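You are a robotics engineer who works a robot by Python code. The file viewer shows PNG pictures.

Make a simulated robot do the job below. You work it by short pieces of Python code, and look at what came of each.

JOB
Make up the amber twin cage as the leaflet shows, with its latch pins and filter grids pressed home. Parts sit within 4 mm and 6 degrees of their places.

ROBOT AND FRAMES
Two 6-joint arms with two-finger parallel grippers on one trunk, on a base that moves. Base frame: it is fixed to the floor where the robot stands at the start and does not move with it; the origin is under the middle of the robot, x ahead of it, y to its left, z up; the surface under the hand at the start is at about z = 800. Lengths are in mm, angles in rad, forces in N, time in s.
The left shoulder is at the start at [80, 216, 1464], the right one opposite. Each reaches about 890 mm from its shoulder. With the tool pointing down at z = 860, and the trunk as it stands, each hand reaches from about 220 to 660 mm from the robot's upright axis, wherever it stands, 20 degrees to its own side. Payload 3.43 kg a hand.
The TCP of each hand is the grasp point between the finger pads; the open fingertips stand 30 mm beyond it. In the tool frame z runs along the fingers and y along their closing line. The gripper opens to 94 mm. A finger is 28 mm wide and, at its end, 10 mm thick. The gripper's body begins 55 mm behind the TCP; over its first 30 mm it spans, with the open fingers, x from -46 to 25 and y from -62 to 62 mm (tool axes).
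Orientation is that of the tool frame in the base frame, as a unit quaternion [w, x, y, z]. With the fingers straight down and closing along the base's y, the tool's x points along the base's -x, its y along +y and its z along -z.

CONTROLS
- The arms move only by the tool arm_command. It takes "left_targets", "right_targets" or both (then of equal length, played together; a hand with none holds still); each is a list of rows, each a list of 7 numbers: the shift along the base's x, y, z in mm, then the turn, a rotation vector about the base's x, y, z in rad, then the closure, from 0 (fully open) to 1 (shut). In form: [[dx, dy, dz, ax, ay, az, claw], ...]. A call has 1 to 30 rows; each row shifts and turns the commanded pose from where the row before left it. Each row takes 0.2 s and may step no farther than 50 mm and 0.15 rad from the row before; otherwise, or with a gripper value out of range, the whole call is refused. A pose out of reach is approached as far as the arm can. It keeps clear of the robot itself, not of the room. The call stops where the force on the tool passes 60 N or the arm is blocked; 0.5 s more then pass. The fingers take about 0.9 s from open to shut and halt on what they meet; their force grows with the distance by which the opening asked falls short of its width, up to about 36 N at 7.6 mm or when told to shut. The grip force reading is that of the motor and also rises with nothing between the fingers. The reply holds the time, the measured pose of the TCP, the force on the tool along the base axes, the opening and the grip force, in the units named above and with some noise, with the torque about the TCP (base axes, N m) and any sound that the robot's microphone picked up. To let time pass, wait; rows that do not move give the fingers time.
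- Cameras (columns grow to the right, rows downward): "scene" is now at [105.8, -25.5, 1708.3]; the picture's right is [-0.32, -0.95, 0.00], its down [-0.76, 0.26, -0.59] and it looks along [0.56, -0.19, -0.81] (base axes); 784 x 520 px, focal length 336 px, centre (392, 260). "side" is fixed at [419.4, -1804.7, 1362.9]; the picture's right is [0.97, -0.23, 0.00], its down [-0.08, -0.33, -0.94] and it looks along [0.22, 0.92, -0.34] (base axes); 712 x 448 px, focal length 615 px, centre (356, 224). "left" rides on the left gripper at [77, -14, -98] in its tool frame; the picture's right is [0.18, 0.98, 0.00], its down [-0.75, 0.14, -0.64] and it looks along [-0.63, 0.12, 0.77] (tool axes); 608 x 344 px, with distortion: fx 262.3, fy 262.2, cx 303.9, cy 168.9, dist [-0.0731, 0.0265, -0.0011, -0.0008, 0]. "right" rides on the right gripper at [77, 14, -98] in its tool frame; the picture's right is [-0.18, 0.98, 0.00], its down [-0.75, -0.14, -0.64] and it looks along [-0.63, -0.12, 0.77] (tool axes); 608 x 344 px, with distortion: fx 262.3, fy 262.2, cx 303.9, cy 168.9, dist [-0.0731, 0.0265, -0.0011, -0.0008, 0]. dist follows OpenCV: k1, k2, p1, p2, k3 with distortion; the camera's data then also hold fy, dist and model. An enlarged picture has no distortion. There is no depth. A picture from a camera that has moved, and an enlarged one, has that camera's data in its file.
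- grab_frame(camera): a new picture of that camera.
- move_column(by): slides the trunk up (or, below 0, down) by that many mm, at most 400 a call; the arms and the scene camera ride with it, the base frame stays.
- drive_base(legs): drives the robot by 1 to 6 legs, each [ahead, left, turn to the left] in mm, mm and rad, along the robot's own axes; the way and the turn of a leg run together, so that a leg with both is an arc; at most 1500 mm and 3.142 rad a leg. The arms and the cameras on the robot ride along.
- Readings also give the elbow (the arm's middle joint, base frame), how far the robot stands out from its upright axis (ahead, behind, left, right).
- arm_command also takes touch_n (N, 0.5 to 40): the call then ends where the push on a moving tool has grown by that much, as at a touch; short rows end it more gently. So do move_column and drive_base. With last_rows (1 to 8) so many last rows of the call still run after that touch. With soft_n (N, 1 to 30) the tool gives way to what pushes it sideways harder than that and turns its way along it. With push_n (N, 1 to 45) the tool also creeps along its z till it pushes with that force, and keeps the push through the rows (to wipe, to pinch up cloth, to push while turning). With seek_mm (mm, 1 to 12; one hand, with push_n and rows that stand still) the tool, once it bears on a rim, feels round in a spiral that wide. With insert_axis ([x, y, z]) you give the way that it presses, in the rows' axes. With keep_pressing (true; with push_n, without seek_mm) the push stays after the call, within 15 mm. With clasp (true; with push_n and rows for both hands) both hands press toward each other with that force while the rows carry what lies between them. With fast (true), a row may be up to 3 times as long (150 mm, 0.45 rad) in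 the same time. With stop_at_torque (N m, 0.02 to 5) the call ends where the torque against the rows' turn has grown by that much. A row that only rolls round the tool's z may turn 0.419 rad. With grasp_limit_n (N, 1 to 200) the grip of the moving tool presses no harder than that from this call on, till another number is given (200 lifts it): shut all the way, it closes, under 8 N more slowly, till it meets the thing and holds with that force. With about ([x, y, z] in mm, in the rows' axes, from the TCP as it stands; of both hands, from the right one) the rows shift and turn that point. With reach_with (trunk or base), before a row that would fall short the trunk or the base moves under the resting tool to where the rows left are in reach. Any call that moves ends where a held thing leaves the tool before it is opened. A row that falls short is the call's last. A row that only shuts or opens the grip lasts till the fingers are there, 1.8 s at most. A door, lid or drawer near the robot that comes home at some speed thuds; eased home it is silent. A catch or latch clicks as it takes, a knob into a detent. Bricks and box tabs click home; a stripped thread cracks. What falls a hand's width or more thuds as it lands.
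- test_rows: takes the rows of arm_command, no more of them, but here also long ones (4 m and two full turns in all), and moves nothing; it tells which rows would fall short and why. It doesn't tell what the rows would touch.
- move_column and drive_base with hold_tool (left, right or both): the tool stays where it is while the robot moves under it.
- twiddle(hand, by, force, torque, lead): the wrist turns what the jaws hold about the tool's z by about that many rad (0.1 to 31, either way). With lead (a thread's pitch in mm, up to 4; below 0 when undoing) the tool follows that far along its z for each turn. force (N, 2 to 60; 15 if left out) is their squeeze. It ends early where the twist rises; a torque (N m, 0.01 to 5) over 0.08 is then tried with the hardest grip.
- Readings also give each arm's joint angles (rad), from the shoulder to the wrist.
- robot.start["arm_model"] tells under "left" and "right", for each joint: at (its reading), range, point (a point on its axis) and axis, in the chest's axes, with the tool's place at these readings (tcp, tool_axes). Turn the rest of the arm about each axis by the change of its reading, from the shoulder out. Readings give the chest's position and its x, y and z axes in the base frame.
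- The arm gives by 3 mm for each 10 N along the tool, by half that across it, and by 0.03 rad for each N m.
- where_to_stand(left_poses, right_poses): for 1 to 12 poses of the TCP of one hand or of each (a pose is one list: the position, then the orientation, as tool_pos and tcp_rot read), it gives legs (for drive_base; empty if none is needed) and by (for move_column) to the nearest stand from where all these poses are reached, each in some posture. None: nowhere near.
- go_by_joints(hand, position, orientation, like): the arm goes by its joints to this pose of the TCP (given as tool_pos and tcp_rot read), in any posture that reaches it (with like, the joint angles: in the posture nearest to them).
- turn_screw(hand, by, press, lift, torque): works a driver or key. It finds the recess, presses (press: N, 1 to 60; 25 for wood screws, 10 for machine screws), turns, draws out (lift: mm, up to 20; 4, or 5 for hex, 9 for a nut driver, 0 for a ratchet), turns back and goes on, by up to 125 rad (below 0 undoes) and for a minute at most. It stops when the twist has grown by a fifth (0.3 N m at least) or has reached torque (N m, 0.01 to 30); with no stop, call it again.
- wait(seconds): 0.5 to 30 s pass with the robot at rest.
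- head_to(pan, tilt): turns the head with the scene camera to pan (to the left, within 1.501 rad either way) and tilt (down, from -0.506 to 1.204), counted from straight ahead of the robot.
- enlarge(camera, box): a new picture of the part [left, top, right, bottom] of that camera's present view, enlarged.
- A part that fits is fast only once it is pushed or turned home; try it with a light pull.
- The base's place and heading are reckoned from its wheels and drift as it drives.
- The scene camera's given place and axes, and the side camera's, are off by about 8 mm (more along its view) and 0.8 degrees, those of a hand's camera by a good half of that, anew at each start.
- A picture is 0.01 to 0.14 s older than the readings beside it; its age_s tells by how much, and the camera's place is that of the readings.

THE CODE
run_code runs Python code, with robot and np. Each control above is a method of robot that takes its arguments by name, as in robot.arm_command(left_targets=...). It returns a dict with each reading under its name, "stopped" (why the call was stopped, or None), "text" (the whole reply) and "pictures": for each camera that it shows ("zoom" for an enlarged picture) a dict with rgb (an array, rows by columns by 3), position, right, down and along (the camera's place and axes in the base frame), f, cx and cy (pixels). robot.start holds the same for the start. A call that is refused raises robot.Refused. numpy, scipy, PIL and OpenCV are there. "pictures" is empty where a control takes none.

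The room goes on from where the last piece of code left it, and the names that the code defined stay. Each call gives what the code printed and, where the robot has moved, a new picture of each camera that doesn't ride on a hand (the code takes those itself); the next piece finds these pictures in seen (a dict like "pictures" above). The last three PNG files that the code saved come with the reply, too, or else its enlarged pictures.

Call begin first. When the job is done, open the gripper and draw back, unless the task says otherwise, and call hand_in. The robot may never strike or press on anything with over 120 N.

Request:
begin()

```text
The code runs in /workdir/runs/start0.
clock: 0.0
left_tool_pos: [530.8, -42.3, 1067.8]
left_tcp_rot: [0.001, 0.0, 1.0, 0.0]
left_contact_force: [0.1, -0.6, 0.2]
left_moment: [0.02, 0.0, -0.02]
left_finger_gap: 94.2
left_grasp_force: 0.0
left_joint angles: [-0.52, 0.532, 0.0, 1.48, 0.0, -2.011, 0.52]
left_elbow: [266.7, 107.4, 1169.1]
right_tool_pos: [399.9, -463.3, 999.0]
right_tcp_rot: [0.0, 0.001, 1.0, 0.0]
right_contact_force: [-0.4, 0.1, 0.6]
right_moment: [0.02, -0.01, 0.0]
right_finger_gap: 93.8
right_grasp_force: 0.0
right_joint angles: [0.66, 0.173, 0.0, 1.805, 0.0, -1.977, -0.658]
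right_elbow: [160.1, -277.1, 1111.8]
trunk travel left (down, up): [-795.0, 45.0]
robot x, y, heading: [-0.2, -1.7, 0.001]
stands out: [584.0, 332.0, 311.0, 526.0]
chest position: [0.1, -0.7, 1463.3]
chest axes: [[1.0, 0.0, -0.0002], [0.0, 1.0, 0.0001], [0.0002, -0.0001, 1.0]]
head pan, tilt: [-0.323, 0.937]
at 0 s; pictures: scene, side
```

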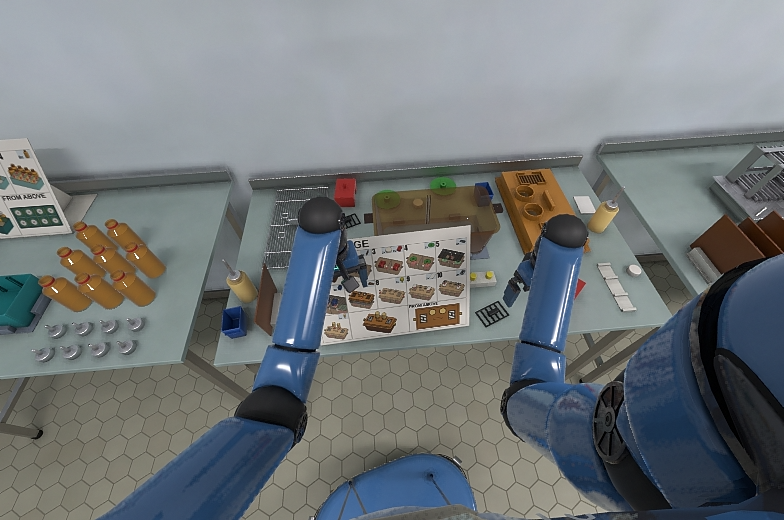

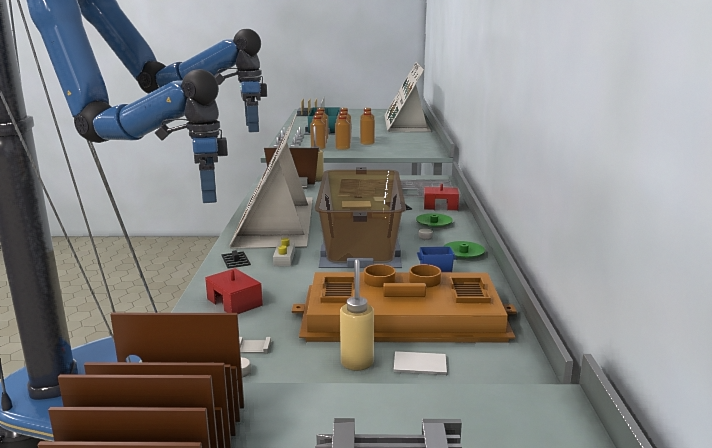

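```python
from PIL import Image
import cv2, json
print(robot.start.keys())
print(json.dumps(robot.start['arm_model'], default=str)[:3000])
r=robot.enlarge(camera='scene', box=[310,215,490,350])
print(r['text'])
r=robot.enlarge(camera='scene', box=[200,150,420,350])
r=robot.enlarge(camera='scene', box=[420,150,680,350])
```

```text
dict_keys(['stopped', 'text', 'clock', 'left_tool_pos', 'left_tcp_rot', 'left_contact_force', 'left_moment', 'left_finger_gap', 'left_grasp_force', 'left_joint angles', 'left_elbow', 'right_tool_pos', 'right_tcp_rot', 'right_contact_force', 'right_moment', 'right_finger_gap', 'right_grasp_force', 'right_joint angles', 'right_elbow', 'trunk travel left (down, up)', 'robot x, y, heading', 'stands out', 'chest position', 'chest axes', 'head pan, tilt', 'pictures', 'arm_model'])
{"left": {"at": [-0.52028, 0.53198, 0.0, 1.47986, 0.0, -2.0101, 0.52028], "range": [[-1.8675, 1.8675], [-1.15192, 2.16421], [0.0, 0.0], [0.03491, 2.56563], [-2.86234, 2.86234], [-2.00713, 2.00713], [-3.00197, 3.00197]], "point": [[79.7, 215.8, 102.1], [79.7, 215.8, 0.2], [127.6, 188.4, -93.5], [266.9, 108.5, -293.3], [360.4, 55.0, -283.4], [529.8, -42.1, -191.1], [529.9, -42.1, -261.1]], "axis": [[-0.0002, 0.0001, 1.0], [-0.4971, -0.8677, 0.0], [0.0, 0.0, 0.0], [-0.4971, -0.8677, 0.0], [-0.7845, 0.4494, -0.4272], [-0.4971, -0.8677, -0.0001], [-0.0019, 0.001, 1.0]], "slides": [false, false, false, false, false, false, false], "tcp": [530.2, -42.3, -396.1], "tool_axes": [[-1.0, 0.0, -0.0019], [0.0, 1.0, -0.001], [0.0019, -0.001, -1.0]]}, "right": {"at": [0.65956, 0.17331, 0.0, 1.80537, 0.00052, -1.97833, -0.65764], "range": [[-1.8675, 1.8675], [-1.15192, 2.16421], [0.0, 0.0], [0.03491, 2.56563], [-2.86234, 2.86234], [-2.00713, 2.00713], [-3.00197, 3.00197]], "point": [[79.7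, -215.5, 102.1], [79.7, -215.5, 0.3], [94.5, -227.0, -106.8], [158.0, -276.2, -350.3], [243.3, -342.3, -344.0], [399.9, -463.8, -258.3], [400.0, -463.8, -328.3]], "axis": [[0.0002, -0.0001, -1.0], [-0.6127, -0.7903, 0.0], [0.0, 0.0, 0.0], [-0.6127, -0.7903, 0.0], [0.7254, -0.5624, 0.3969], [-0.6126, -0.7904, -0.0005], [0.0009, 0.0, -1.0]], "slides": [false, false, false, false, false, false, false], "tcp": [400.1, -463.8, -463.3], "tool_axes": [[-1.0, 0.0016, -0.0009], [0.0016, 1.0, 0.0], [0.0009, 0.0, -1.0]]}}
3.85 times; it has an f, cx and cy of its own
at 0 s; pictures: 002_zoom.png, 003_zoom.png, 004_zoom.png
```

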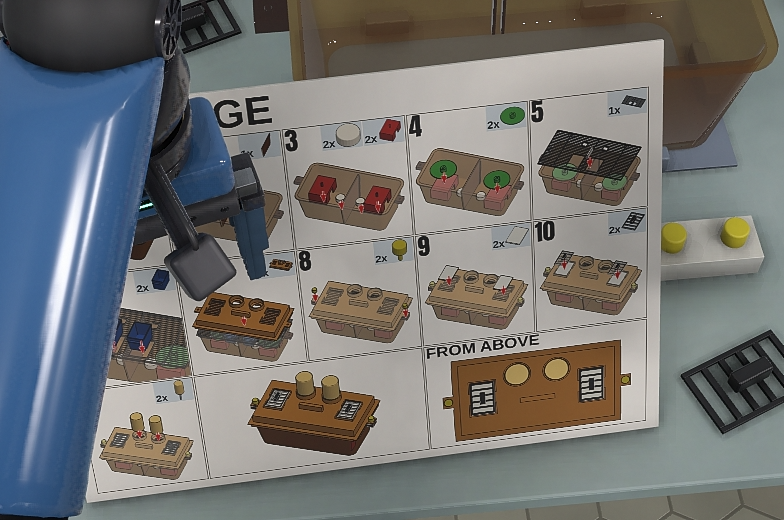

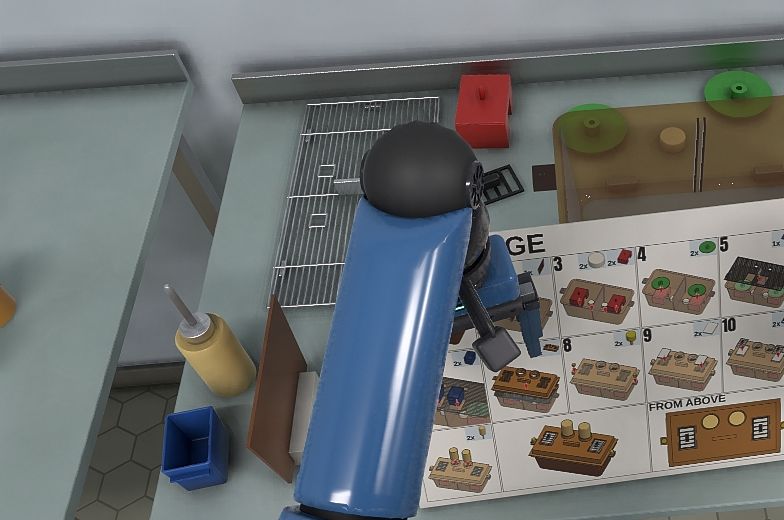

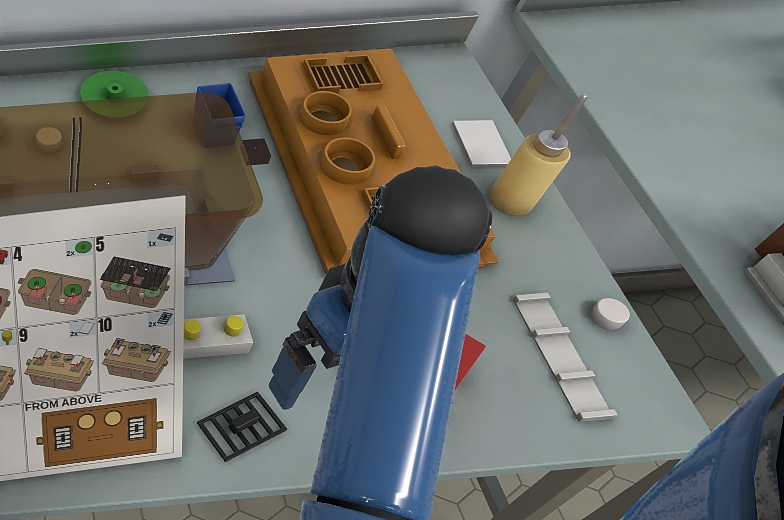

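```python
import time
from scipy.spatial.transform import Rotation as Rot
S={'last':robot.start}
def q2R(q): return Rot.from_quat([q[1],q[2],q[3],q[0]]).as_matrix()
def R2q(R):
    q=Rot.from_matrix(R).as_quat(); return [float(q[3]),float(q[0]),float(q[1]),float(q[2])]
def upd(r):
    if 'left_tool_pos' in r: S['last']=r
    return r
def pos(h): return np.array(S['last'][h+'_tool_pos'],float)
def rot(h): return q2R(S['last'][h+'_tcp_rot'])
def frc(h): return np.array(S['last'][h+'_contact_force'],float)
def gap(h): return S['last'][h+'_finger_gap']
CL={'left':0.0,'right':0.0}
R0=np.diag([-1.,1,-1])
def Rz(a): return Rot.from_euler('z',a,degrees=True).as_matrix()
def Ry(a): return Rot.from_euler('y',a,degrees=True).as_matrix()
def Rx(a): return Rot.from_euler('x',a,degrees=True).as_matrix()
def down(yaw=0): return Rz(yaw)@R0
def st(h=None):
    r=S['last']
    for hh in ([h] if h else ['left','right']):
        R=rot(hh)
        print(hh,'p',pos(hh).round(1),'z',R[:,2].round(3),'y',R[:,1].round(3),'F',frc(hh),'M',r[hh+'_moment'],'gap',r[hh+'_finger_gap'],'gf',r[hh+'_grasp_force'],'j',np.round(r[hh+'_joint angles'],2))
    print('stopped',r['stopped'],'t',r['clock'],'base',r['robot x, y, heading'],'chest',r['chest position'])
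def mkrows(h,p=None,R=None,c=None,step=40,astep=0.13,p0=None,Rs=None,n=None):
    p0=pos(h) if p0 is None else np.array(p0,float); Rs=rot(h) if Rs is None else Rs
    d=np.zeros(3) if p is None else np.array(p,float)-p0
    rv=np.zeros(3) if R is None else Rot.from_matrix(R@Rs.T).as_rotvec()
    if n is None: n=int(max(1,np.ceil(np.linalg.norm(d)/step),np.ceil(np.linalg.norm(rv)/astep)))
    c=CL[h] if c is None else c
    return [[*map(float,d/n),*map(float,rv/n),float(c)] for i in range(n)]
def cmd(h,rows,**k):
    r=None
    for i in range(0,len(rows),30):
        r=upd(robot.arm_command(**{h+'_targets':rows[i:i+30]},**k))
        CL[h]=rows[min(i+29,len(rows)-1)][6]
        if r['stopped']: print('STOP',r['stopped']); break
    return r
print(robot.test_rows(left_targets=mkrows('left',[400,400,1150],down(0)))['text'])
r=cmd('left',mkrows('left',[400,400,1150],down(0)))
print(r['text'])
st()
robot.enlarge(camera='scene', box=[300,215,480,350])
```

```text
left hand would fall short: row 1, 2, 3, 4, 5, 6, 7, 8, 9, 10, 11, 12 (row 1: joint 5 at its end (1 is at the shoulder); short by 37.0 mm and 0.0 rad; no clear posture reaches the last pose from here; it does with the base 424.0 mm ahead and -424.0 to the left; it does with the tool turned by [0.367, -0.367, 0.0] rad about the base axes; with reach_with the robot looks for a place from which the rows are in reach)
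clock: 0.7
left_tool_pos: [530.6, -40.2, 1066.3]
left_tcp_rot: [0.001, 0.0, 1.0, 0.0]
left_contact_force: [0.2, 0.3, -0.4]
left_moment: [0.0, -0.01, -0.04]
left_finger_gap: 94.2
left_grasp_force: 0.1
left_joint angles: [-0.517, 0.529, 0.0, 1.485, 0.0, -2.012, 0.517]
left_elbow: [265.5, 108.9, 1169.6]
left hand out of reach, approached as far as the arm can: row 1 (row 1: joint 5 at its end (1 is at the shoulder); short by 37.0 mm and 0.0 rad)
right_tool_pos: [400.0, -463.3, 998.6]
right_tcp_rot: [0.0, 0.001, 1.0, 0.0]
right_contact_force: [0.5, -1.6, -0.8]
right_moment: [-0.01, -0.05, 0.01]
right_finger_gap: 93.8
right_grasp_force: 0.0
right_joint angles: [0.66, 0.175, 0.0, 1.803, 0.0, -1.977, -0.658]
right_elbow: [160.1, -277.1, 1111.8]
left joints allow a turn about the tool's z of: [3.491, -2.443]
trunk travel left (down, up): [-795.0, 45.0]
robot x, y, heading: [-0.2, -1.7, 0.001]
stands out: [584.0, 332.0, 311.0, 526.0]
chest position: [0.1, -0.5, 1463.3]
chest axes: [[1.0, 0.0, -0.0002], [0.0, 1.0, 0.0], [0.0002, 0.0, 1.0]]
head pan, tilt: [-0.323, 0.937]
left p [ 530.6  -40.2 1066.3] z [ 0.002  0.    -1.   ] y [0. 1. 0.] F [ 0.2  0.3 -0.4] M [0.0, -0.01, -0.04] gap 94.2 gf 0.1 j [-0.52  0.53  0.    1.48  0.   -2.01  0.52]
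right p [ 400.  -463.3  998.6] z [ 0.  0. -1.] y [0.002 1.    0.   ] F [ 0.5 -1.6 -0.8] M [-0.01, -0.05, 0.01] gap 93.8 gf 0.0 j [ 0.66  0.18  0.    1.8   0.   -1.98 -0.66]
stopped None t 0.7 base [-0.2, -1.7, 0.001] chest [0.1, -0.5, 1463.3]
at 1 s; pictures: scene, side, 007_zoom.png
```

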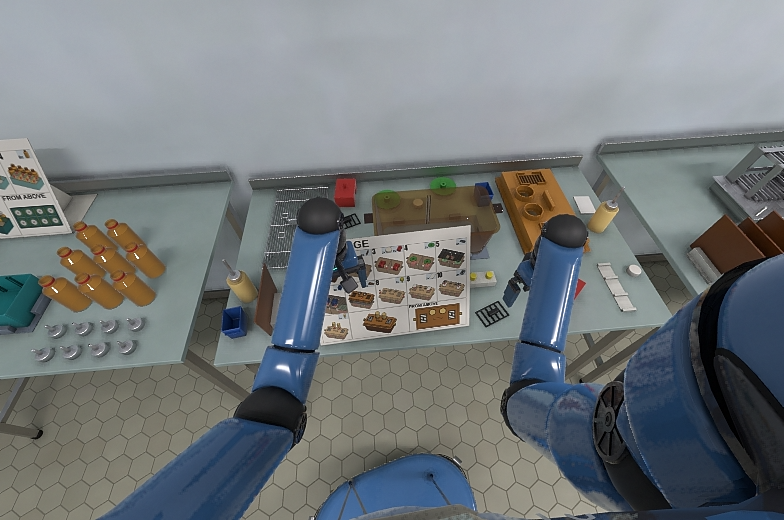

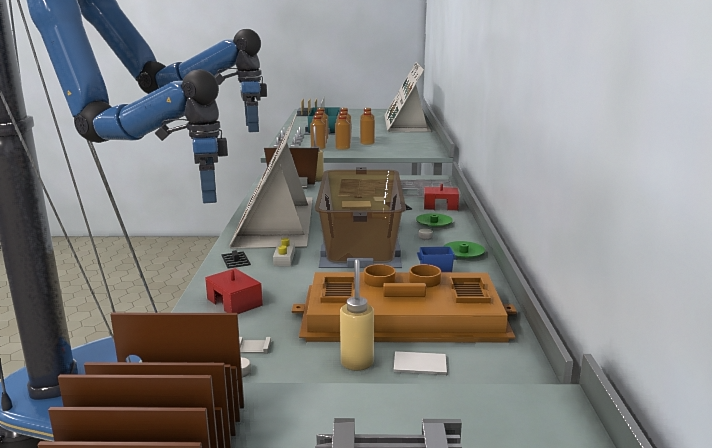

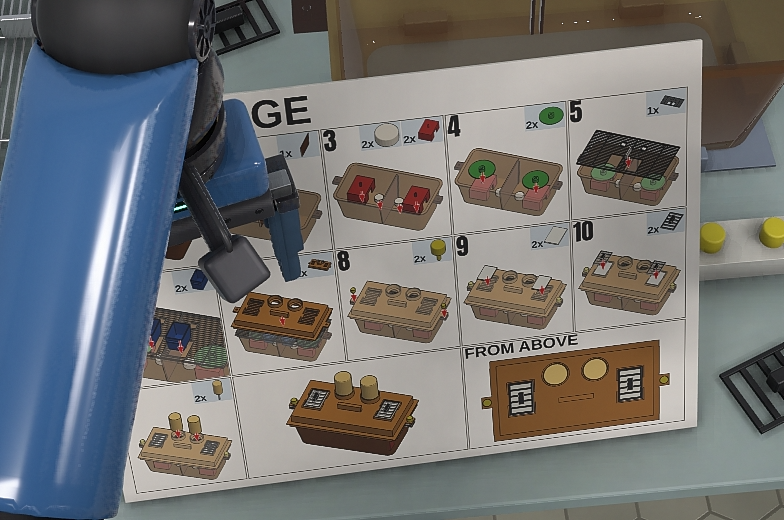

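```python
from scipy.optimize import least_squares
AM=robot.start['arm_model']
def fk(h,q):
    m=AM[h]; R=np.eye(3); t=np.zeros(3); pts=[]
    for i in range(7):
        a=np.array(m['axis'][i],float); p=np.array(m['point'][i],float)
        pts.append(R@p+t)
        if np.linalg.norm(a)<0.5: continue
        Ri=Rot.from_rotvec(a/np.linalg.norm(a)*(q[i]-m['at'][i])).as_matrix()
        t=R@(p-Ri@p)+t; R=R@Ri
    return R@np.array(m['tcp'])+t, R@np.array(m['tool_axes']).T, pts
def chestT():
    r=S['last']; return np.array(r['chest position']), np.array(r['chest axes']).T
def ik(h,p,R,q0=None,chest=None):
    c,Rc=chestT() if chest is None else (np.array(chest[:3],float),Rz(chest[3] if len(chest)>3 else 0))
    pl=Rc.T@(np.array(p,float)-c); Rl=Rc.T@R
    idx=[0,1,3,4,5,6]; rg=np.array(AM[h]['range'])[idx]
    q0=np.array(S['last'][h+'_joint angles'] if q0 is None else q0,float)
    def f(x):
        q=np.zeros(7); q[idx]=x; pp,RR,_=fk(h,q)
        return np.r_[pp-pl,300*Rot.from_matrix(RR@Rl.T).as_rotvec()]
    s=least_squares(f,np.clip(q0[idx],rg[:,0]+1e-3,rg[:,1]-1e-3),bounds=(rg[:,0],rg[:,1]))
    q=np.zeros(7); q[idx]=s.x
    return q, float(np.linalg.norm(s.fun))
r=upd(robot.move_column(by=45)); st()
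for z in [1000,1050,1100,1150,1200]:
    print(z,[ (rr,round(ik('left',[80+rr,216,z],down(0))[1])) for rr in range(200,801,100)])
for z in [820,860,900,950]:
    print(z,[ (rr,round(ik('left',[80+rr,216,z],down(0))[1])) for rr in range(200,801,50)])
```

```text
left p [ 530.7  -40.3 1110.4] z [ 0.  0. -1.] y [0. 1. 0.] F [-0.3  0.1  1.3] M [0.01, -0.02, -0.03] gap 94.2 gf 0.0 j [-0.52  0.53  0.    1.48  0.   -2.01  0.52]
right p [ 400.9 -464.3 1042.9] z [ 0.  0. -1.] y [0.002 1.    0.   ] F [0.4 0.2 0.3] M [-0.02, -0.02, -0.04] gap 93.8 gf 0.1 j [ 0.66  0.17  0.    1.8   0.   -1.98 -0.66]
stopped None t 1.8 base [-0.2, -1.7, 0.001] chest [0.9, -0.2, 1508.5]
1000 [(200, 0), (300, 0), (400, 0), (500, 0), (600, 0), (700, 67), (800, 147)]
1050 [(200, 0), (300, 7), (400, 0), (500, 0), (600, 0), (700, 51), (800, 132)]
1100 [(200, 29), (300, 42), (400, 34), (500, 2), (600, 0), (700, 37), (800, 119)]
1150 [(200, 64), (300, 76), (400, 69), (500, 36), (600, 0), (700, 27), (800, 109)]
1200 [(200, 106), (300, 110), (400, 103), (500, 70), (600, 4), (700, 19), (800, 102)]
820 [(200, 0), (250, 0), (300, 0), (350, 0), (400, 0), (450, 0), (500, 10), (550, 43), (600, 77), (650, 112), (700, 148), (750, 185), (800, 223)]
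860 [(200, 0), (250, 0), (300, 0), (350, 0), (400, 0), (450, 0), (500, 0), (550, 20), (600, 55), (650, 91), (700, 127), (750, 165), (800, 203)]
900 [(200, 0), (250, 0), (300, 0), (350, 0), (400, 0), (450, 0), (500, 0), (550, 0), (600, 34), (650, 70), (700, 108), (750, 146), (800, 185)]
950 [(200, 0), (250, 0), (300, 0), (350, 0), (400, 0), (450, 0), (500, 0), (550, 0), (600, 10), (650, 48), (700, 86), (750, 125), (800, 165)]
at 2 s; pictures: scene, side
```

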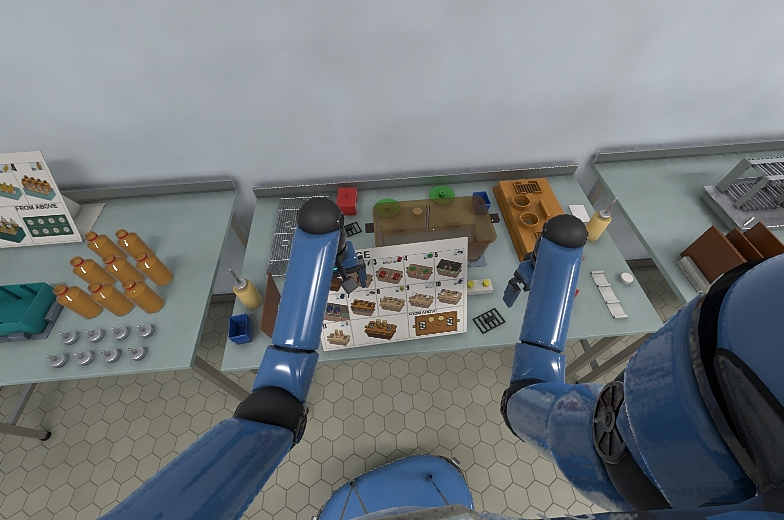

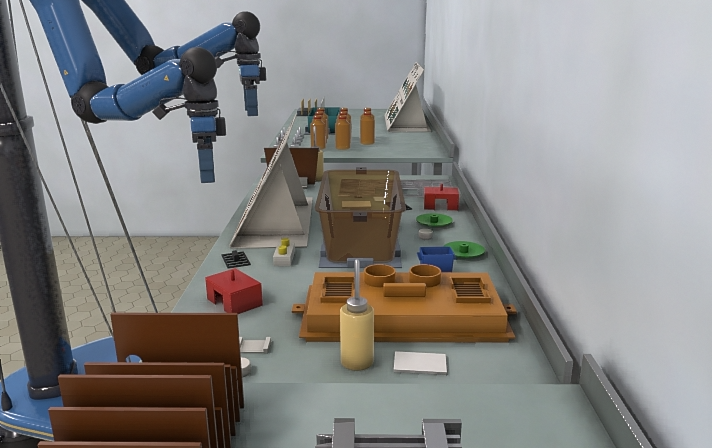

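```python
def path(h,wps,c=None,step=40,astep=0.13):
    rows=[]; p0=pos(h); Rs=rot(h)
    for w in wps:
        p,R=w[0],w[1]
        if p is None: p=p0
        if R is None: R=Rs
        rows+=mkrows(h,p,R,c,step,astep,p0,Rs); p0=np.array(p,float); Rs=R
    return rows
def go(h,p=None,R=None,c=None,step=40,astep=0.13,check=True,**k):
    return gow(h,[(p,R)],c,step,astep,check,**k)
def gow(h,wps,c=None,step=40,astep=0.13,check=True,**k):
    rows=path(h,wps,c,step,astep)
    if check:
        t=robot.test_rows(**{h+'_targets':rows[:30]})['text']
        if 'fall short' in t and 'would fall short' in t: raise Exception(t)
    return cmd(h,rows,**k)
def arc(h,a0,a1,r,z,n=6):
    s=np.array([80,216 if h=='left' else -216,0])
    return [(s+np.array([r*np.cos(np.radians(a)),r*np.sin(np.radians(a)),z]),down(0)) for a in np.linspace(a0,a1,n)]
print(robot.test_rows(left_targets=path('left',arc('left',-25,45,545,1110)))['text'])
gow('left',arc('left',-25,45,545,1110))
gow('right',[([330,-640,1070],down(0))])
st()
robot.enlarge(camera='scene', box=[310,225,480,355])
```

```text
every row is in reach
left p [ 465.8  601.9 1110.9] z [ 0.002  0.    -1.   ] y [0. 1. 0.] F [-1.2 -0.7 -1.1] M [0.01, 0.01, 0.0] gap 94.2 gf 0.0 j [ 0.79  0.61  0.    1.35  0.   -1.95 -0.79]
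right p [ 330.8 -641.  1068.3] z [ 0.     0.002 -1.   ] y [0.002 1.    0.002] F [ 0.4  0.3 -0.5] M [0.0, 0.0, 0.01] gap 93.8 gf 0.1 j [ 1.04  0.43  0.    1.51  0.   -1.94 -1.04]
stopped None t 8.3 base [-0.2, -1.8, 0.001] chest [1.0, -0.8, 1507.9]
at 8 s; pictures: scene, side, 016_zoom.png
```

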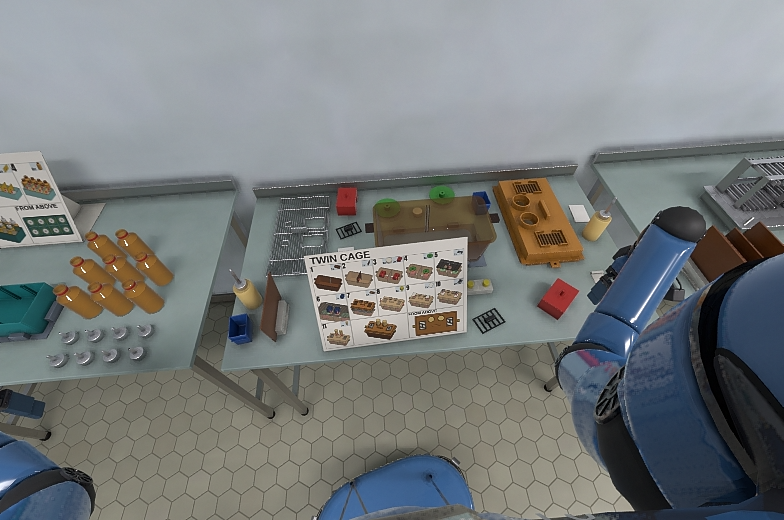

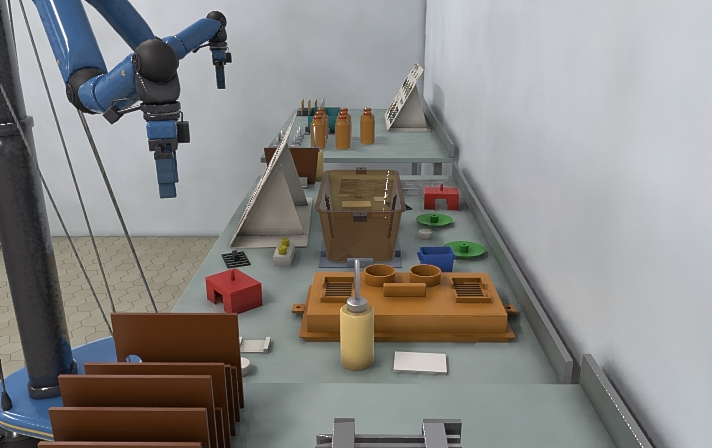

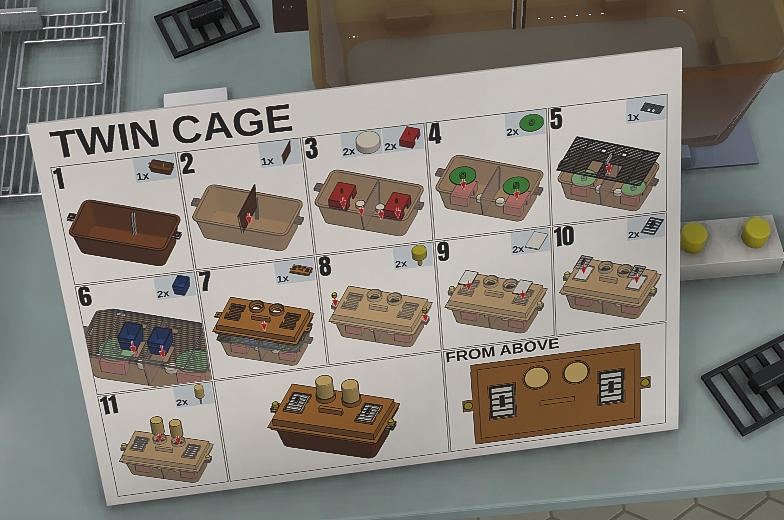

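```python
robot.enlarge(camera='scene', box=[308,255,398,315])
robot.enlarge(camera='scene', box=[385,245,470,302])
robot.enlarge(camera='scene', box=[315,290,405,350])
```

```text
at 8 s; pictures: 018_zoom.png, 019_zoom.png, 020_zoom.png
```

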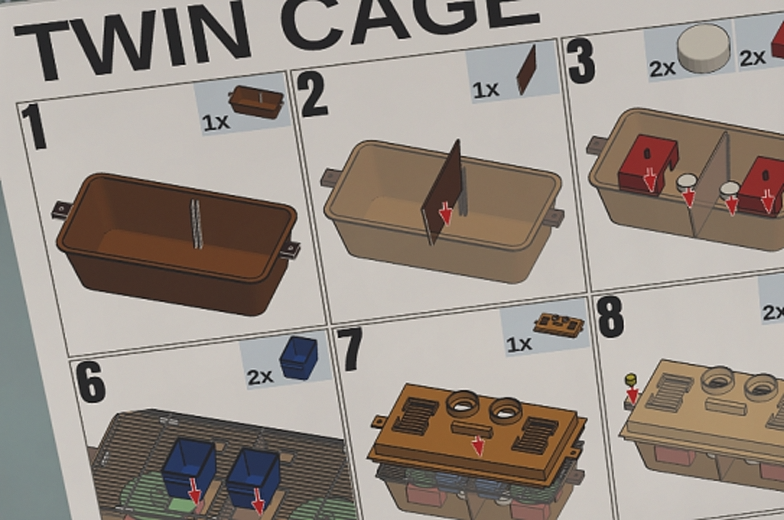

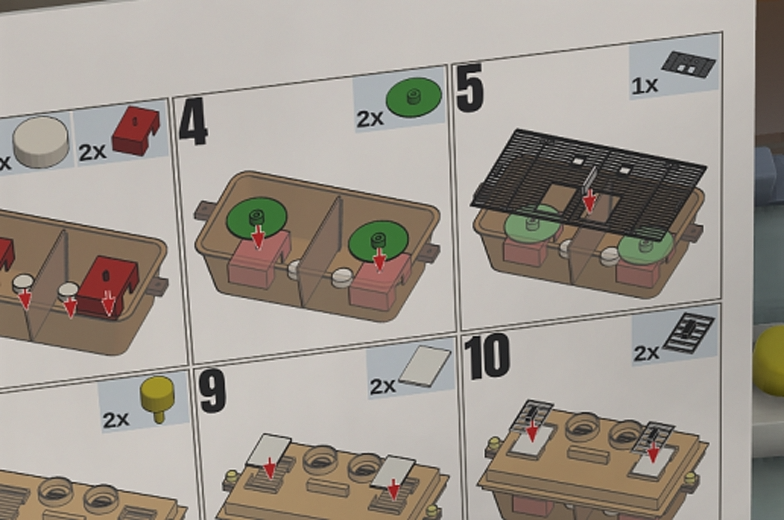

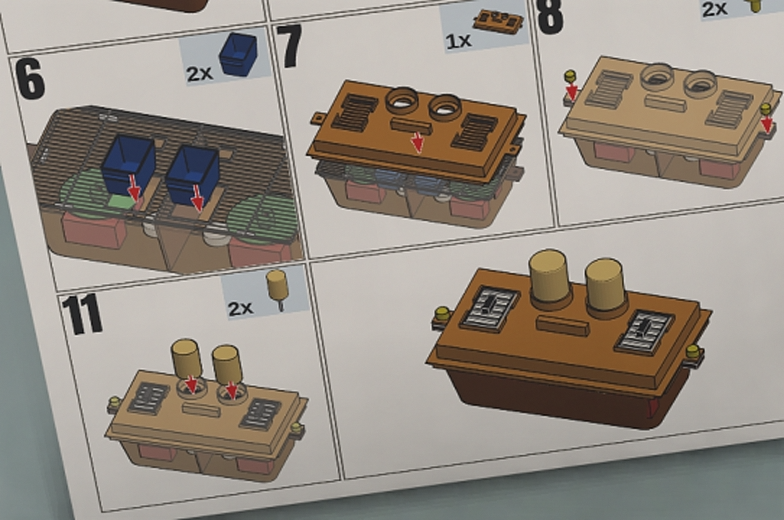

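```python
robot.enlarge(camera='scene', box=[220,180,380,350])
robot.enlarge(camera='scene', box=[350,170,510,280])
robot.enlarge(camera='scene', box=[470,165,650,340])
```

```text
at 8 s; pictures: 021_zoom.png, 022_zoom.png, 023_zoom.png
```

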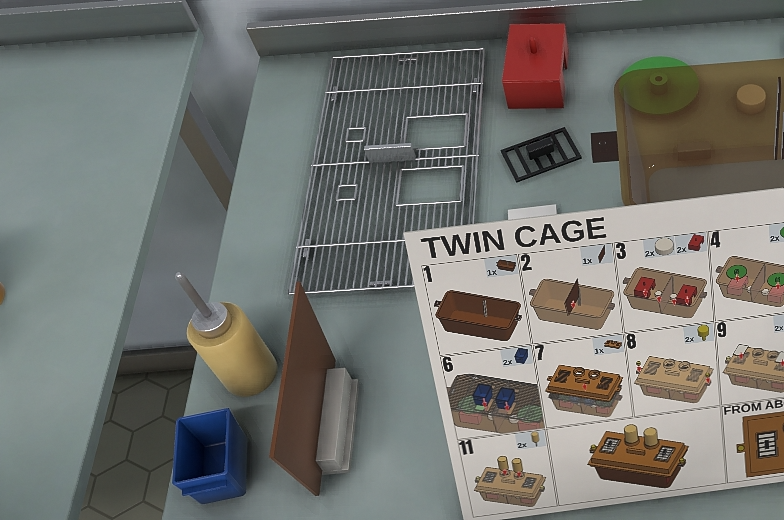

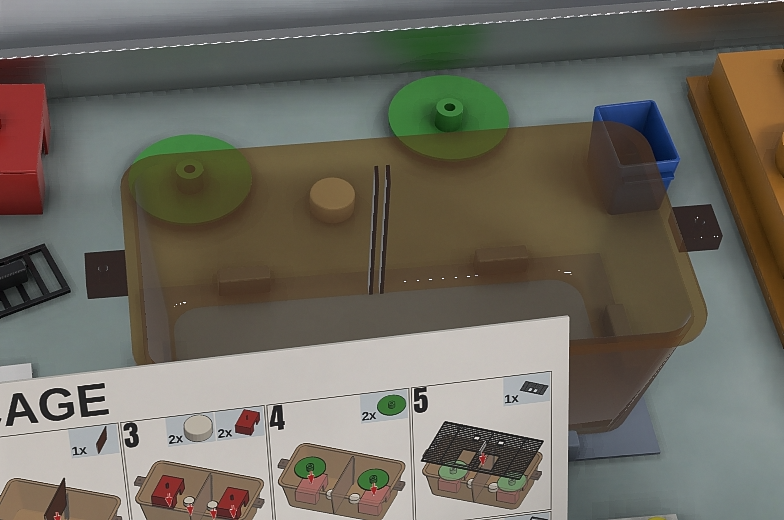

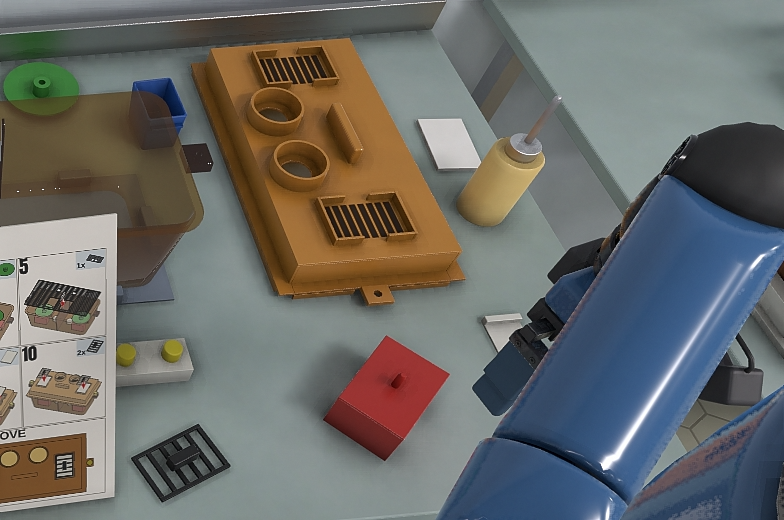

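```python
robot.enlarge(camera='side', box=[300,150,500,290])
robot.enlarge(camera='side', box=[180,200,380,380])
robot.enlarge(camera='side', box=[280,240,530,390])
```

```text
at 8 s; pictures: 024_zoom.png, 025_zoom.png, 026_zoom.png
```

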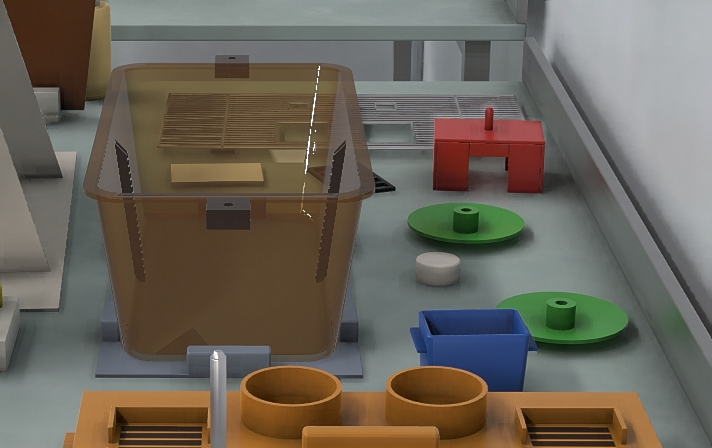

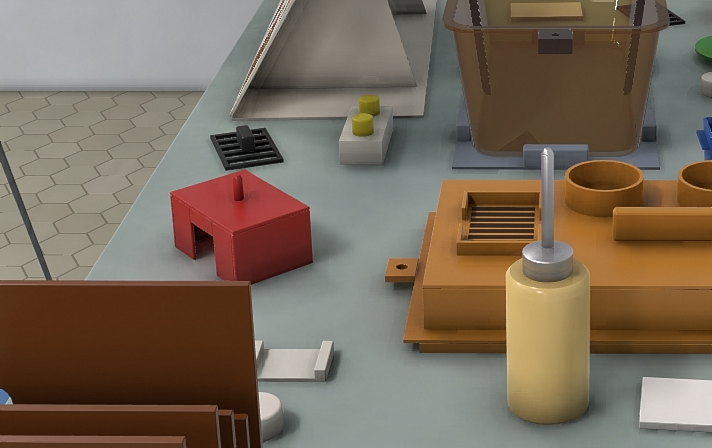

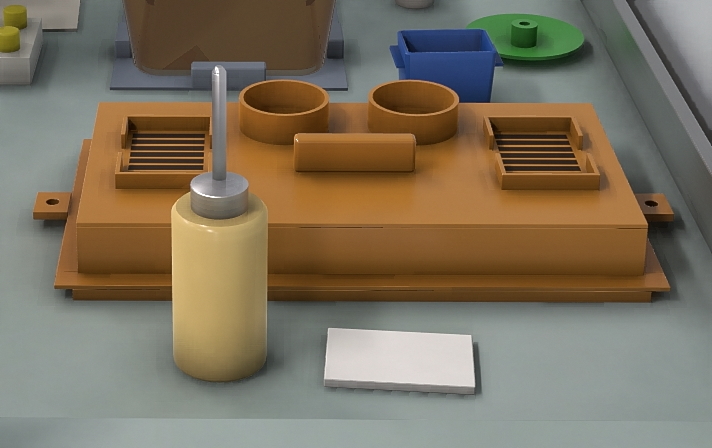

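```python
def cam(pic):
    return np.array(pic['position'],float), np.array([pic['right'],pic['down'],pic['along']],float)
def ray(pic,u,v):
    C,M=cam(pic)
    if pic.get('dist') is not None and np.any(pic.get('dist')):
        K=np.array([[pic['f'],0,pic['cx']],[0,pic.get('fy',pic['f']),pic['cy']],[0,0,1]])
        x,y=cv2.undistortPoints(np.array([[[u,v]]],float),K,np.array(pic['dist'],float))[0,0]
    else:
        x=(u-pic['cx'])/pic['f']; y=(v-pic['cy'])/pic.get('fy',pic['f'])
    d=M.T@np.array([x,y,1.]); return C,d/np.linalg.norm(d)
def onz(pic,u,v,z):
    C,d=ray(pic,u,v); return C+d*(z-C[2])/d[2]
def proj(pic,P):
    C,M=cam(pic); P=np.atleast_2d(np.array(P,float)); X=(P-C)@M.T
    x=X[:,0]/X[:,2]; y=X[:,1]/X[:,2]
    if pic.get('dist') is not None and np.any(pic.get('dist')):
        k1,k2,p1,p2,k3=pic['dist']; r2=x*x+y*y; k=1+k1*r2+k2*r2*r2+k3*r2**3
        x,y=x*k+2*p1*x*y+p2*(r2+2*x*x), y*k+p1*(r2+2*y*y)+2*p2*x*y
    return np.c_[x*pic['f']+pic['cx'],y*pic.get('fy',pic['f'])+pic['cy']]
def tri(obs):
    A=np.zeros((3,3)); b=np.zeros(3); rs=[ray(*o) for o in obs]
    for C,d in rs:
        P=np.eye(3)-np.outer(d,d); A+=P; b+=P@C
    X=np.linalg.solve(A,b)
    return X,[round(float(np.linalg.norm(np.cross(X-C,d))),2) for C,d in rs]
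sc=seen['scene']; sd=seen['side']
print({k:v for k,v in sc.items() if k!='rgb'})
for n,(u,v,z) in dict(tFL=(224,372,800),tFR=(664,330,800),tBL=(258,198,800),tBR=(574,173,800),hopL=(240,336,800),botL=(253,301,800),hutL=(346,211,800),hutR=(551,305,800),gridL=(348,230,800),gridR=(489,320,800),whL=(388,208,806),whR=(441,194,806),botR=(591,232,800),papR=(580,213,800),puck=(418,210,810),hopR=(480,208,800)).items():
    print(n,onz(sc,u,v,z).round(0))
print('tabR',tri([(sc,495,217),(sd,364,207)]))
print('tabL',tri([(sc,369,227.5),(sd,365,167)]))
print('leaflet top R',tri([(sc,467,236),(sd,285,138)]))
print('hut peg',tri([(sc,561,293),(sd,233,272)]))
print('bottle tip',tri([(sc,612,198),(sd,357,260)]))
print('grab',{k:v for k,v in robot.grab_frame(camera='left')['pictures']['left'].items() if k!='rgb'})
```

```text
{'position': array([ 106. ,  -25.2, 1753.2]), 'right': array([-3.181e-01, -9.481e-01,  2.000e-04]), 'down': array([-0.7647,  0.2565, -0.5911]), 'along': array([ 0.5604, -0.1882, -0.8066]), 'f': 336.2, 'cx': 392.0, 'cy': 260.0, 'age_s': 0.048}
tFL [547. 327. 800.]
tFR [ 253. -950.  800.]
tBL [1238.  169.  800.]
tBR [  961. -1145.   800.]
hopL [645. 277. 800.]
botL [755. 230. 800.]
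hutL [1052. -152.  800.]
hutR [ 437. -673.  800.]
gridL [ 953. -135.  800.]
gridR [ 453. -460.  800.]
whL [1010. -312.  806.]
whR [1017. -542.  806.]
botR [ 655. -995.  800.]
papR [  750. -1018.   800.]
puck [ 958. -418.  810.]
hopR [ 900. -660.  800.]
tabR (array([ 722.08215432, -585.631953  ,  953.53424639]), [2.07, 2.07])
tabL (array([ 823.84893706, -186.92228447,  936.68897389]), [2.32, 2.32])
leaflet top R (array([ 584.70420691, -395.17824281, 1074.92889856]), [3.3, 3.3])
hut peg (array([ 437.73870165, -677.41136664,  871.6346402 ]), [0.11, 0.11])
bottle tip (array([ 630.08248028, -948.52593568,  996.00292295]), [9.35, 9.35])
grab {'position': array([ 388.4,  588.5, 1209.3]), 'right': array([-0.1847,  0.9828, -0.0012]), 'down': array([0.7524, 0.1422, 0.6432]), 'along': array([ 0.6323,  0.118 , -0.7657]), 'f': 262.3, 'cx': 303.9, 'cy': 168.9, 'fy': 262.2, 'dist': array([-0.0731,  0.0265, -0.0011, -0.0008,  0.    ]), 'model': 'radial', 'age_s': 0.047}
at 8 s; pictures: none, as the robot has not moved
```

```python
robot.enlarge(camera='side', box=[0,0,356,448])
robot.enlarge(camera='scene', box=[200,330,600,520])
print(robot.where_to_stand(left_poses=[[790,-290,830,0,0,1,0]]))
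print(robot.where_to_stand(right_poses=[[1017,-542,820,0,0,1,0]]))
print(robot.where_to_stand(left_poses=[[1052,-152,850,0,0,1,0]]))
```

```text
{'stopped': None, 'text': 'legs: [[225.0, -300.0, 0.0], [0.0, 0.0, -0.262]]\nby: -200.0', 'legs': [[225.0, -300.0, 0.0], [0.0, 0.0, -0.262]], 'by': -200.0, 'pictures': {}}
{'stopped': None, 'text': 'legs: [[225.0, -300.0, 0.0], [0.0, 0.0, 0.524]]\nby: -400.0', 'legs': [[225.0, -300.0, 0.0], [0.0, 0.0, 0.524]], 'by': -400.0, 'pictures': {}}
{'stopped': None, 'text': 'legs: [[300.0, -150.0, 0.0], [0.0, 0.0, -0.524]]\nby: -300.0', 'legs': [[300.0, -150.0, 0.0], [0.0, 0.0, -0.524]], 'by': -300.0, 'pictures': {}}
at 8 s; pictures: scene, side, 028_zoom.png, 029_zoom.png
```

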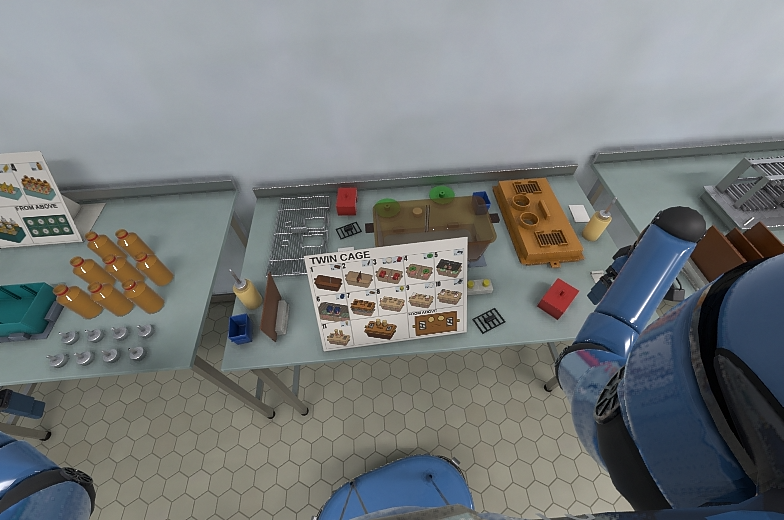

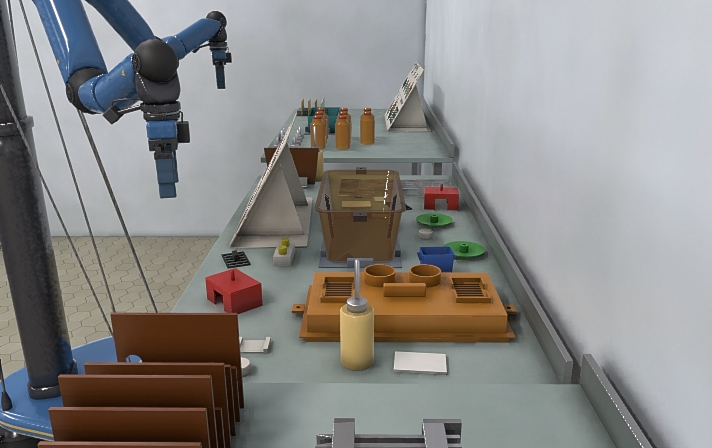

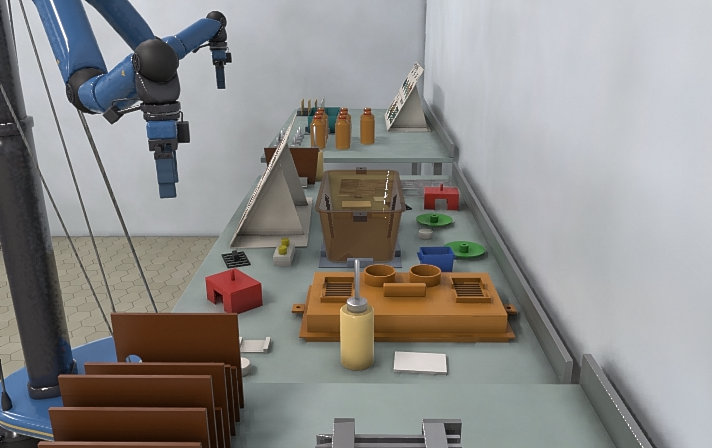

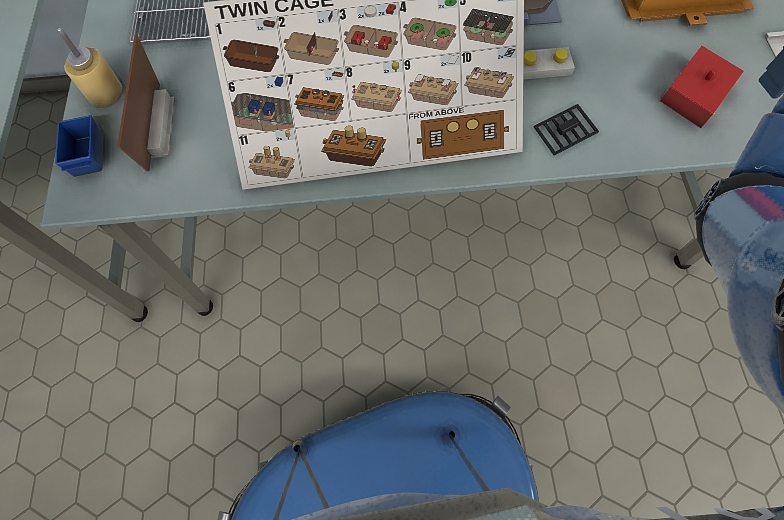

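```python
for z in [200,250,300]:
    print(z,onz(sc,348,484,z).round(),onz(sc,431,476,z).round(),onz(sc,400,460,z).round())
def ony(pic,u,v,y):
    C,d=ray(pic,u,v); return C+d*(y-C[1])/d[1]
for y in [0,100,-100]:
    print(y,[ony(sd,*p,y).round() for p in [(88,142),(155,312),(112,335),(64,120),(15,130),(47,385)]])
print('leaf TL',tri([(sc,302,254),(sd,296,108)]))
print('leaf BR',tri([(sc,466,332),(sd,231,246)]))
print('leaf BL',onz(sc,324,351,803))
robot.enlarge(camera='side', box=[220,90,340,260])
```

```text
200 [226. 113. 200.] [ 148. -200.  200.] [ 237. -103.  200.]
250 [222. 109. 250.] [ 147. -194.  250.] [ 233. -101.  250.]
300 [218. 104. 300.] [ 145. -189.  300.] [229. -98. 300.]
0 [array([  82.,    0., 1006.]), array([203.,   0., 466.]), array([ 69.,   0., 403.]), array([  30.,    0., 1069.]), array([ -95.,    0., 1047.]), array([-139.,    0.,  254.])]
100 [array([ 64., 100., 986.]), array([191., 100., 416.]), array([ 50., 100., 349.]), array([   8.,  100., 1053.]), array([-124.,  100., 1030.]), array([-170.,  100.,  193.])]
-100 [array([ 101., -100., 1026.]), array([ 215., -100.,  516.]), array([  89., -100.,  456.]), array([  52., -100., 1086.]), array([ -67., -100., 1065.]), array([-108., -100.,  316.])]
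leaf TL (array([ 667.14080831,   26.77537153, 1074.96057172]), [0.36, 0.36])
leaf BR (array([ 439.89058296, -371.94469056,  807.03971238]), [2.58, 2.58])
leaf BL [516.65331714  46.54966739 803.        ]
at 8 s; pictures: 034_zoom.png
```

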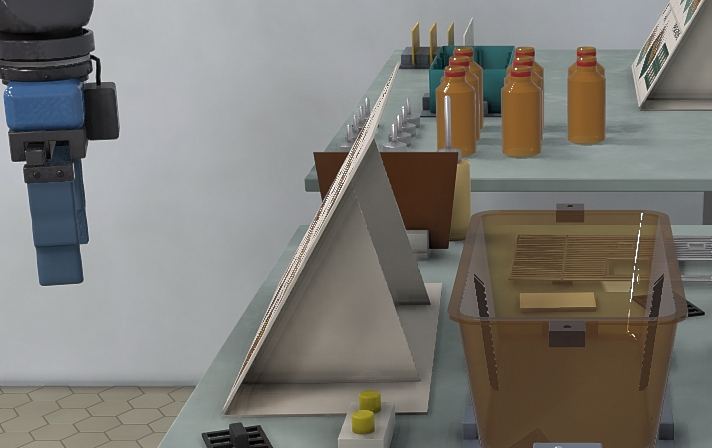

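```python
T={'o':np.array([773.,-386.,0]),'yaw':-13.5}
def RW(): return Rz(T['yaw'])
def toW(p): return RW().T@(np.array(p,float)-T['o'])
def toB(p): return RW()@np.array(p,float)+T['o']
def pos(h): return toW(S['last'][h+'_tool_pos'])
def rot(h): return RW().T@q2R(S['last'][h+'_tcp_rot'])
def frc(h): return RW().T@np.array(S['last'][h+'_contact_force'],float)
def mom(h): return RW().T@np.array(S['last'][h+'_moment'],float)
def chestT():
    r=S['last']; return toW(r['chest position']), RW().T@np.array(r['chest axes']).T
def base():
    x,y,a=S['last']['robot x, y, heading']; p=toW([x,y,0]); return np.array([p[0],p[1],np.degrees(a)-T['yaw']])
def rowsB(rows):
    R=RW(); return [[*map(float,R@np.array(r[:3])),*map(float,R@np.array(r[3:6])),float(r[6])] for r in rows]
def cmd(h,rows,**k):
    r=None; rows=rowsB(rows)
    for kk in ['insert_axis','about']:
        if kk in k: k[kk]=[float(x) for x in RW()@np.array(k[kk],float)]
    for i in range(0,len(rows),30):
        r=upd(robot.arm_command(**{h+'_targets':rows[i:i+30]},**k))
        CL[h]=rows[min(i+29,len(rows)-1)][6]
        if 'out of reach' in r['text']: print('SHORT:',[l for l in r['text'].split('\n') if 'out of reach' in l]); break
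        if r['stopped']: print('STOP',r['stopped']); break
    notes(r)
    return r
KNOWN=('clock','left_','right_','trunk travel','robot x','stands out','chest','head pan','left joints allow','right joints allow')
def notes(r):
    for l in r['text'].split('\n'):
        if l and not l.startswith(KNOWN): print('  >>',l)
def gow(h,wps,c=None,step=40,astep=0.13,check=True,**k):
    rows=path(h,wps,c,step,astep)
    if check:
        t=robot.test_rows(**{h+'_targets':rowsB(rows[:30])})['text']
        if 'fall short' in t: raise Exception(t)
    return cmd(h,rows,**k)
def st(h=None):
    r=S['last']
    for hh in ([h] if h else ['left','right']):
        R=rot(hh)
        print(hh,'p',pos(hh).round(1),'z',R[:,2].round(3),'yaw',round(np.degrees(np.arctan2(-R[0,1],R[1,1])),1),'F',frc(hh).round(1),'M',mom(hh).round(2),'gap',r[hh+'_finger_gap'],'gf',r[hh+'_grasp_force'],'j',np.round(r[hh+'_joint angles'],2))
    print('stopped',r['stopped'],'t',r['clock'],'base',base().round(1),'chestz',r['chest position'][2])
def drive(x,y,a,**k):
    b=base(); d=Rz(b[2]).T@np.array([x-b[0],y-b[1],0]); da=np.radians(a-b[2])
    legs=[]
    if abs(da)>0.004 and k.pop('turn_first',True):
        d=Rz(a).T@np.array([x-b[0],y-b[1],0]); legs.append([0,0,float(da)]); da=0
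    if np.linalg.norm(d)>2: legs.append([float(d[0]),float(d[1]),0])
    if abs(da)>0.004: legs.append([0,0,float(da)])
    r=upd(robot.drive_base(legs=legs,**k)); notes(r); print('drove',base().round(1),r['stopped']); return r
r=upd(robot.arm_command(right_targets=[[20,-35,15,0,0,0,0],[15,-10,25,0,0,0,0]]))
st()
drive(-750,150,0)
upd(robot.head_to(pan=0,tilt=0.9))
st()
```

```text
left p [-529.   888.5 1110.9] z [ 0.002  0.    -1.   ] yaw 13.5 F [ 1.1 -0.3 -1.1] M [-0.02  0.01  0.  ] gap 94.2 gf 0.0 j [ 0.79  0.61  0.    1.35  0.   -1.95 -0.79]
right p [-327.1 -387.3 1107.5] z [ 0.  0. -1.] yaw 13.4 F [ 0.4 -0.3  0. ] M [-0.02  0.04  0.  ] gap 93.8 gf 0.1 j [ 1.03  0.62  0.    1.32  0.   -1.94 -1.02]
stopped None t 9.8 base [-841.5  193.2   13.6] chestz 1507.3
drove [-7.511e+02  1.508e+02 -1.000e-01] None
left p [-280.8  748.8 1110.6] z [ 0.004  0.    -1.   ] yaw -0.3 F [ 0.1 -0.7  0.3] M [0.01 0.   0.01] gap 94.2 gf 0.1 j [ 0.79  0.61  0.    1.35  0.   -1.95 -0.79]
right p [-388.2 -537.9 1109.2] z [ 0.  0. -1.] yaw -0.4 F [ 0.   0.4 -0.5] M [ 0.02  0.01 -0.02] gap 93.8 gf 0.0 j [ 1.03  0.62  0.    1.32  0.   -1.94 -1.02]
stopped None t 13.6 base [-7.508e+02  1.507e+02 -1.000e-01] chestz 1508.3
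at 14 s; pictures: scene, side
```

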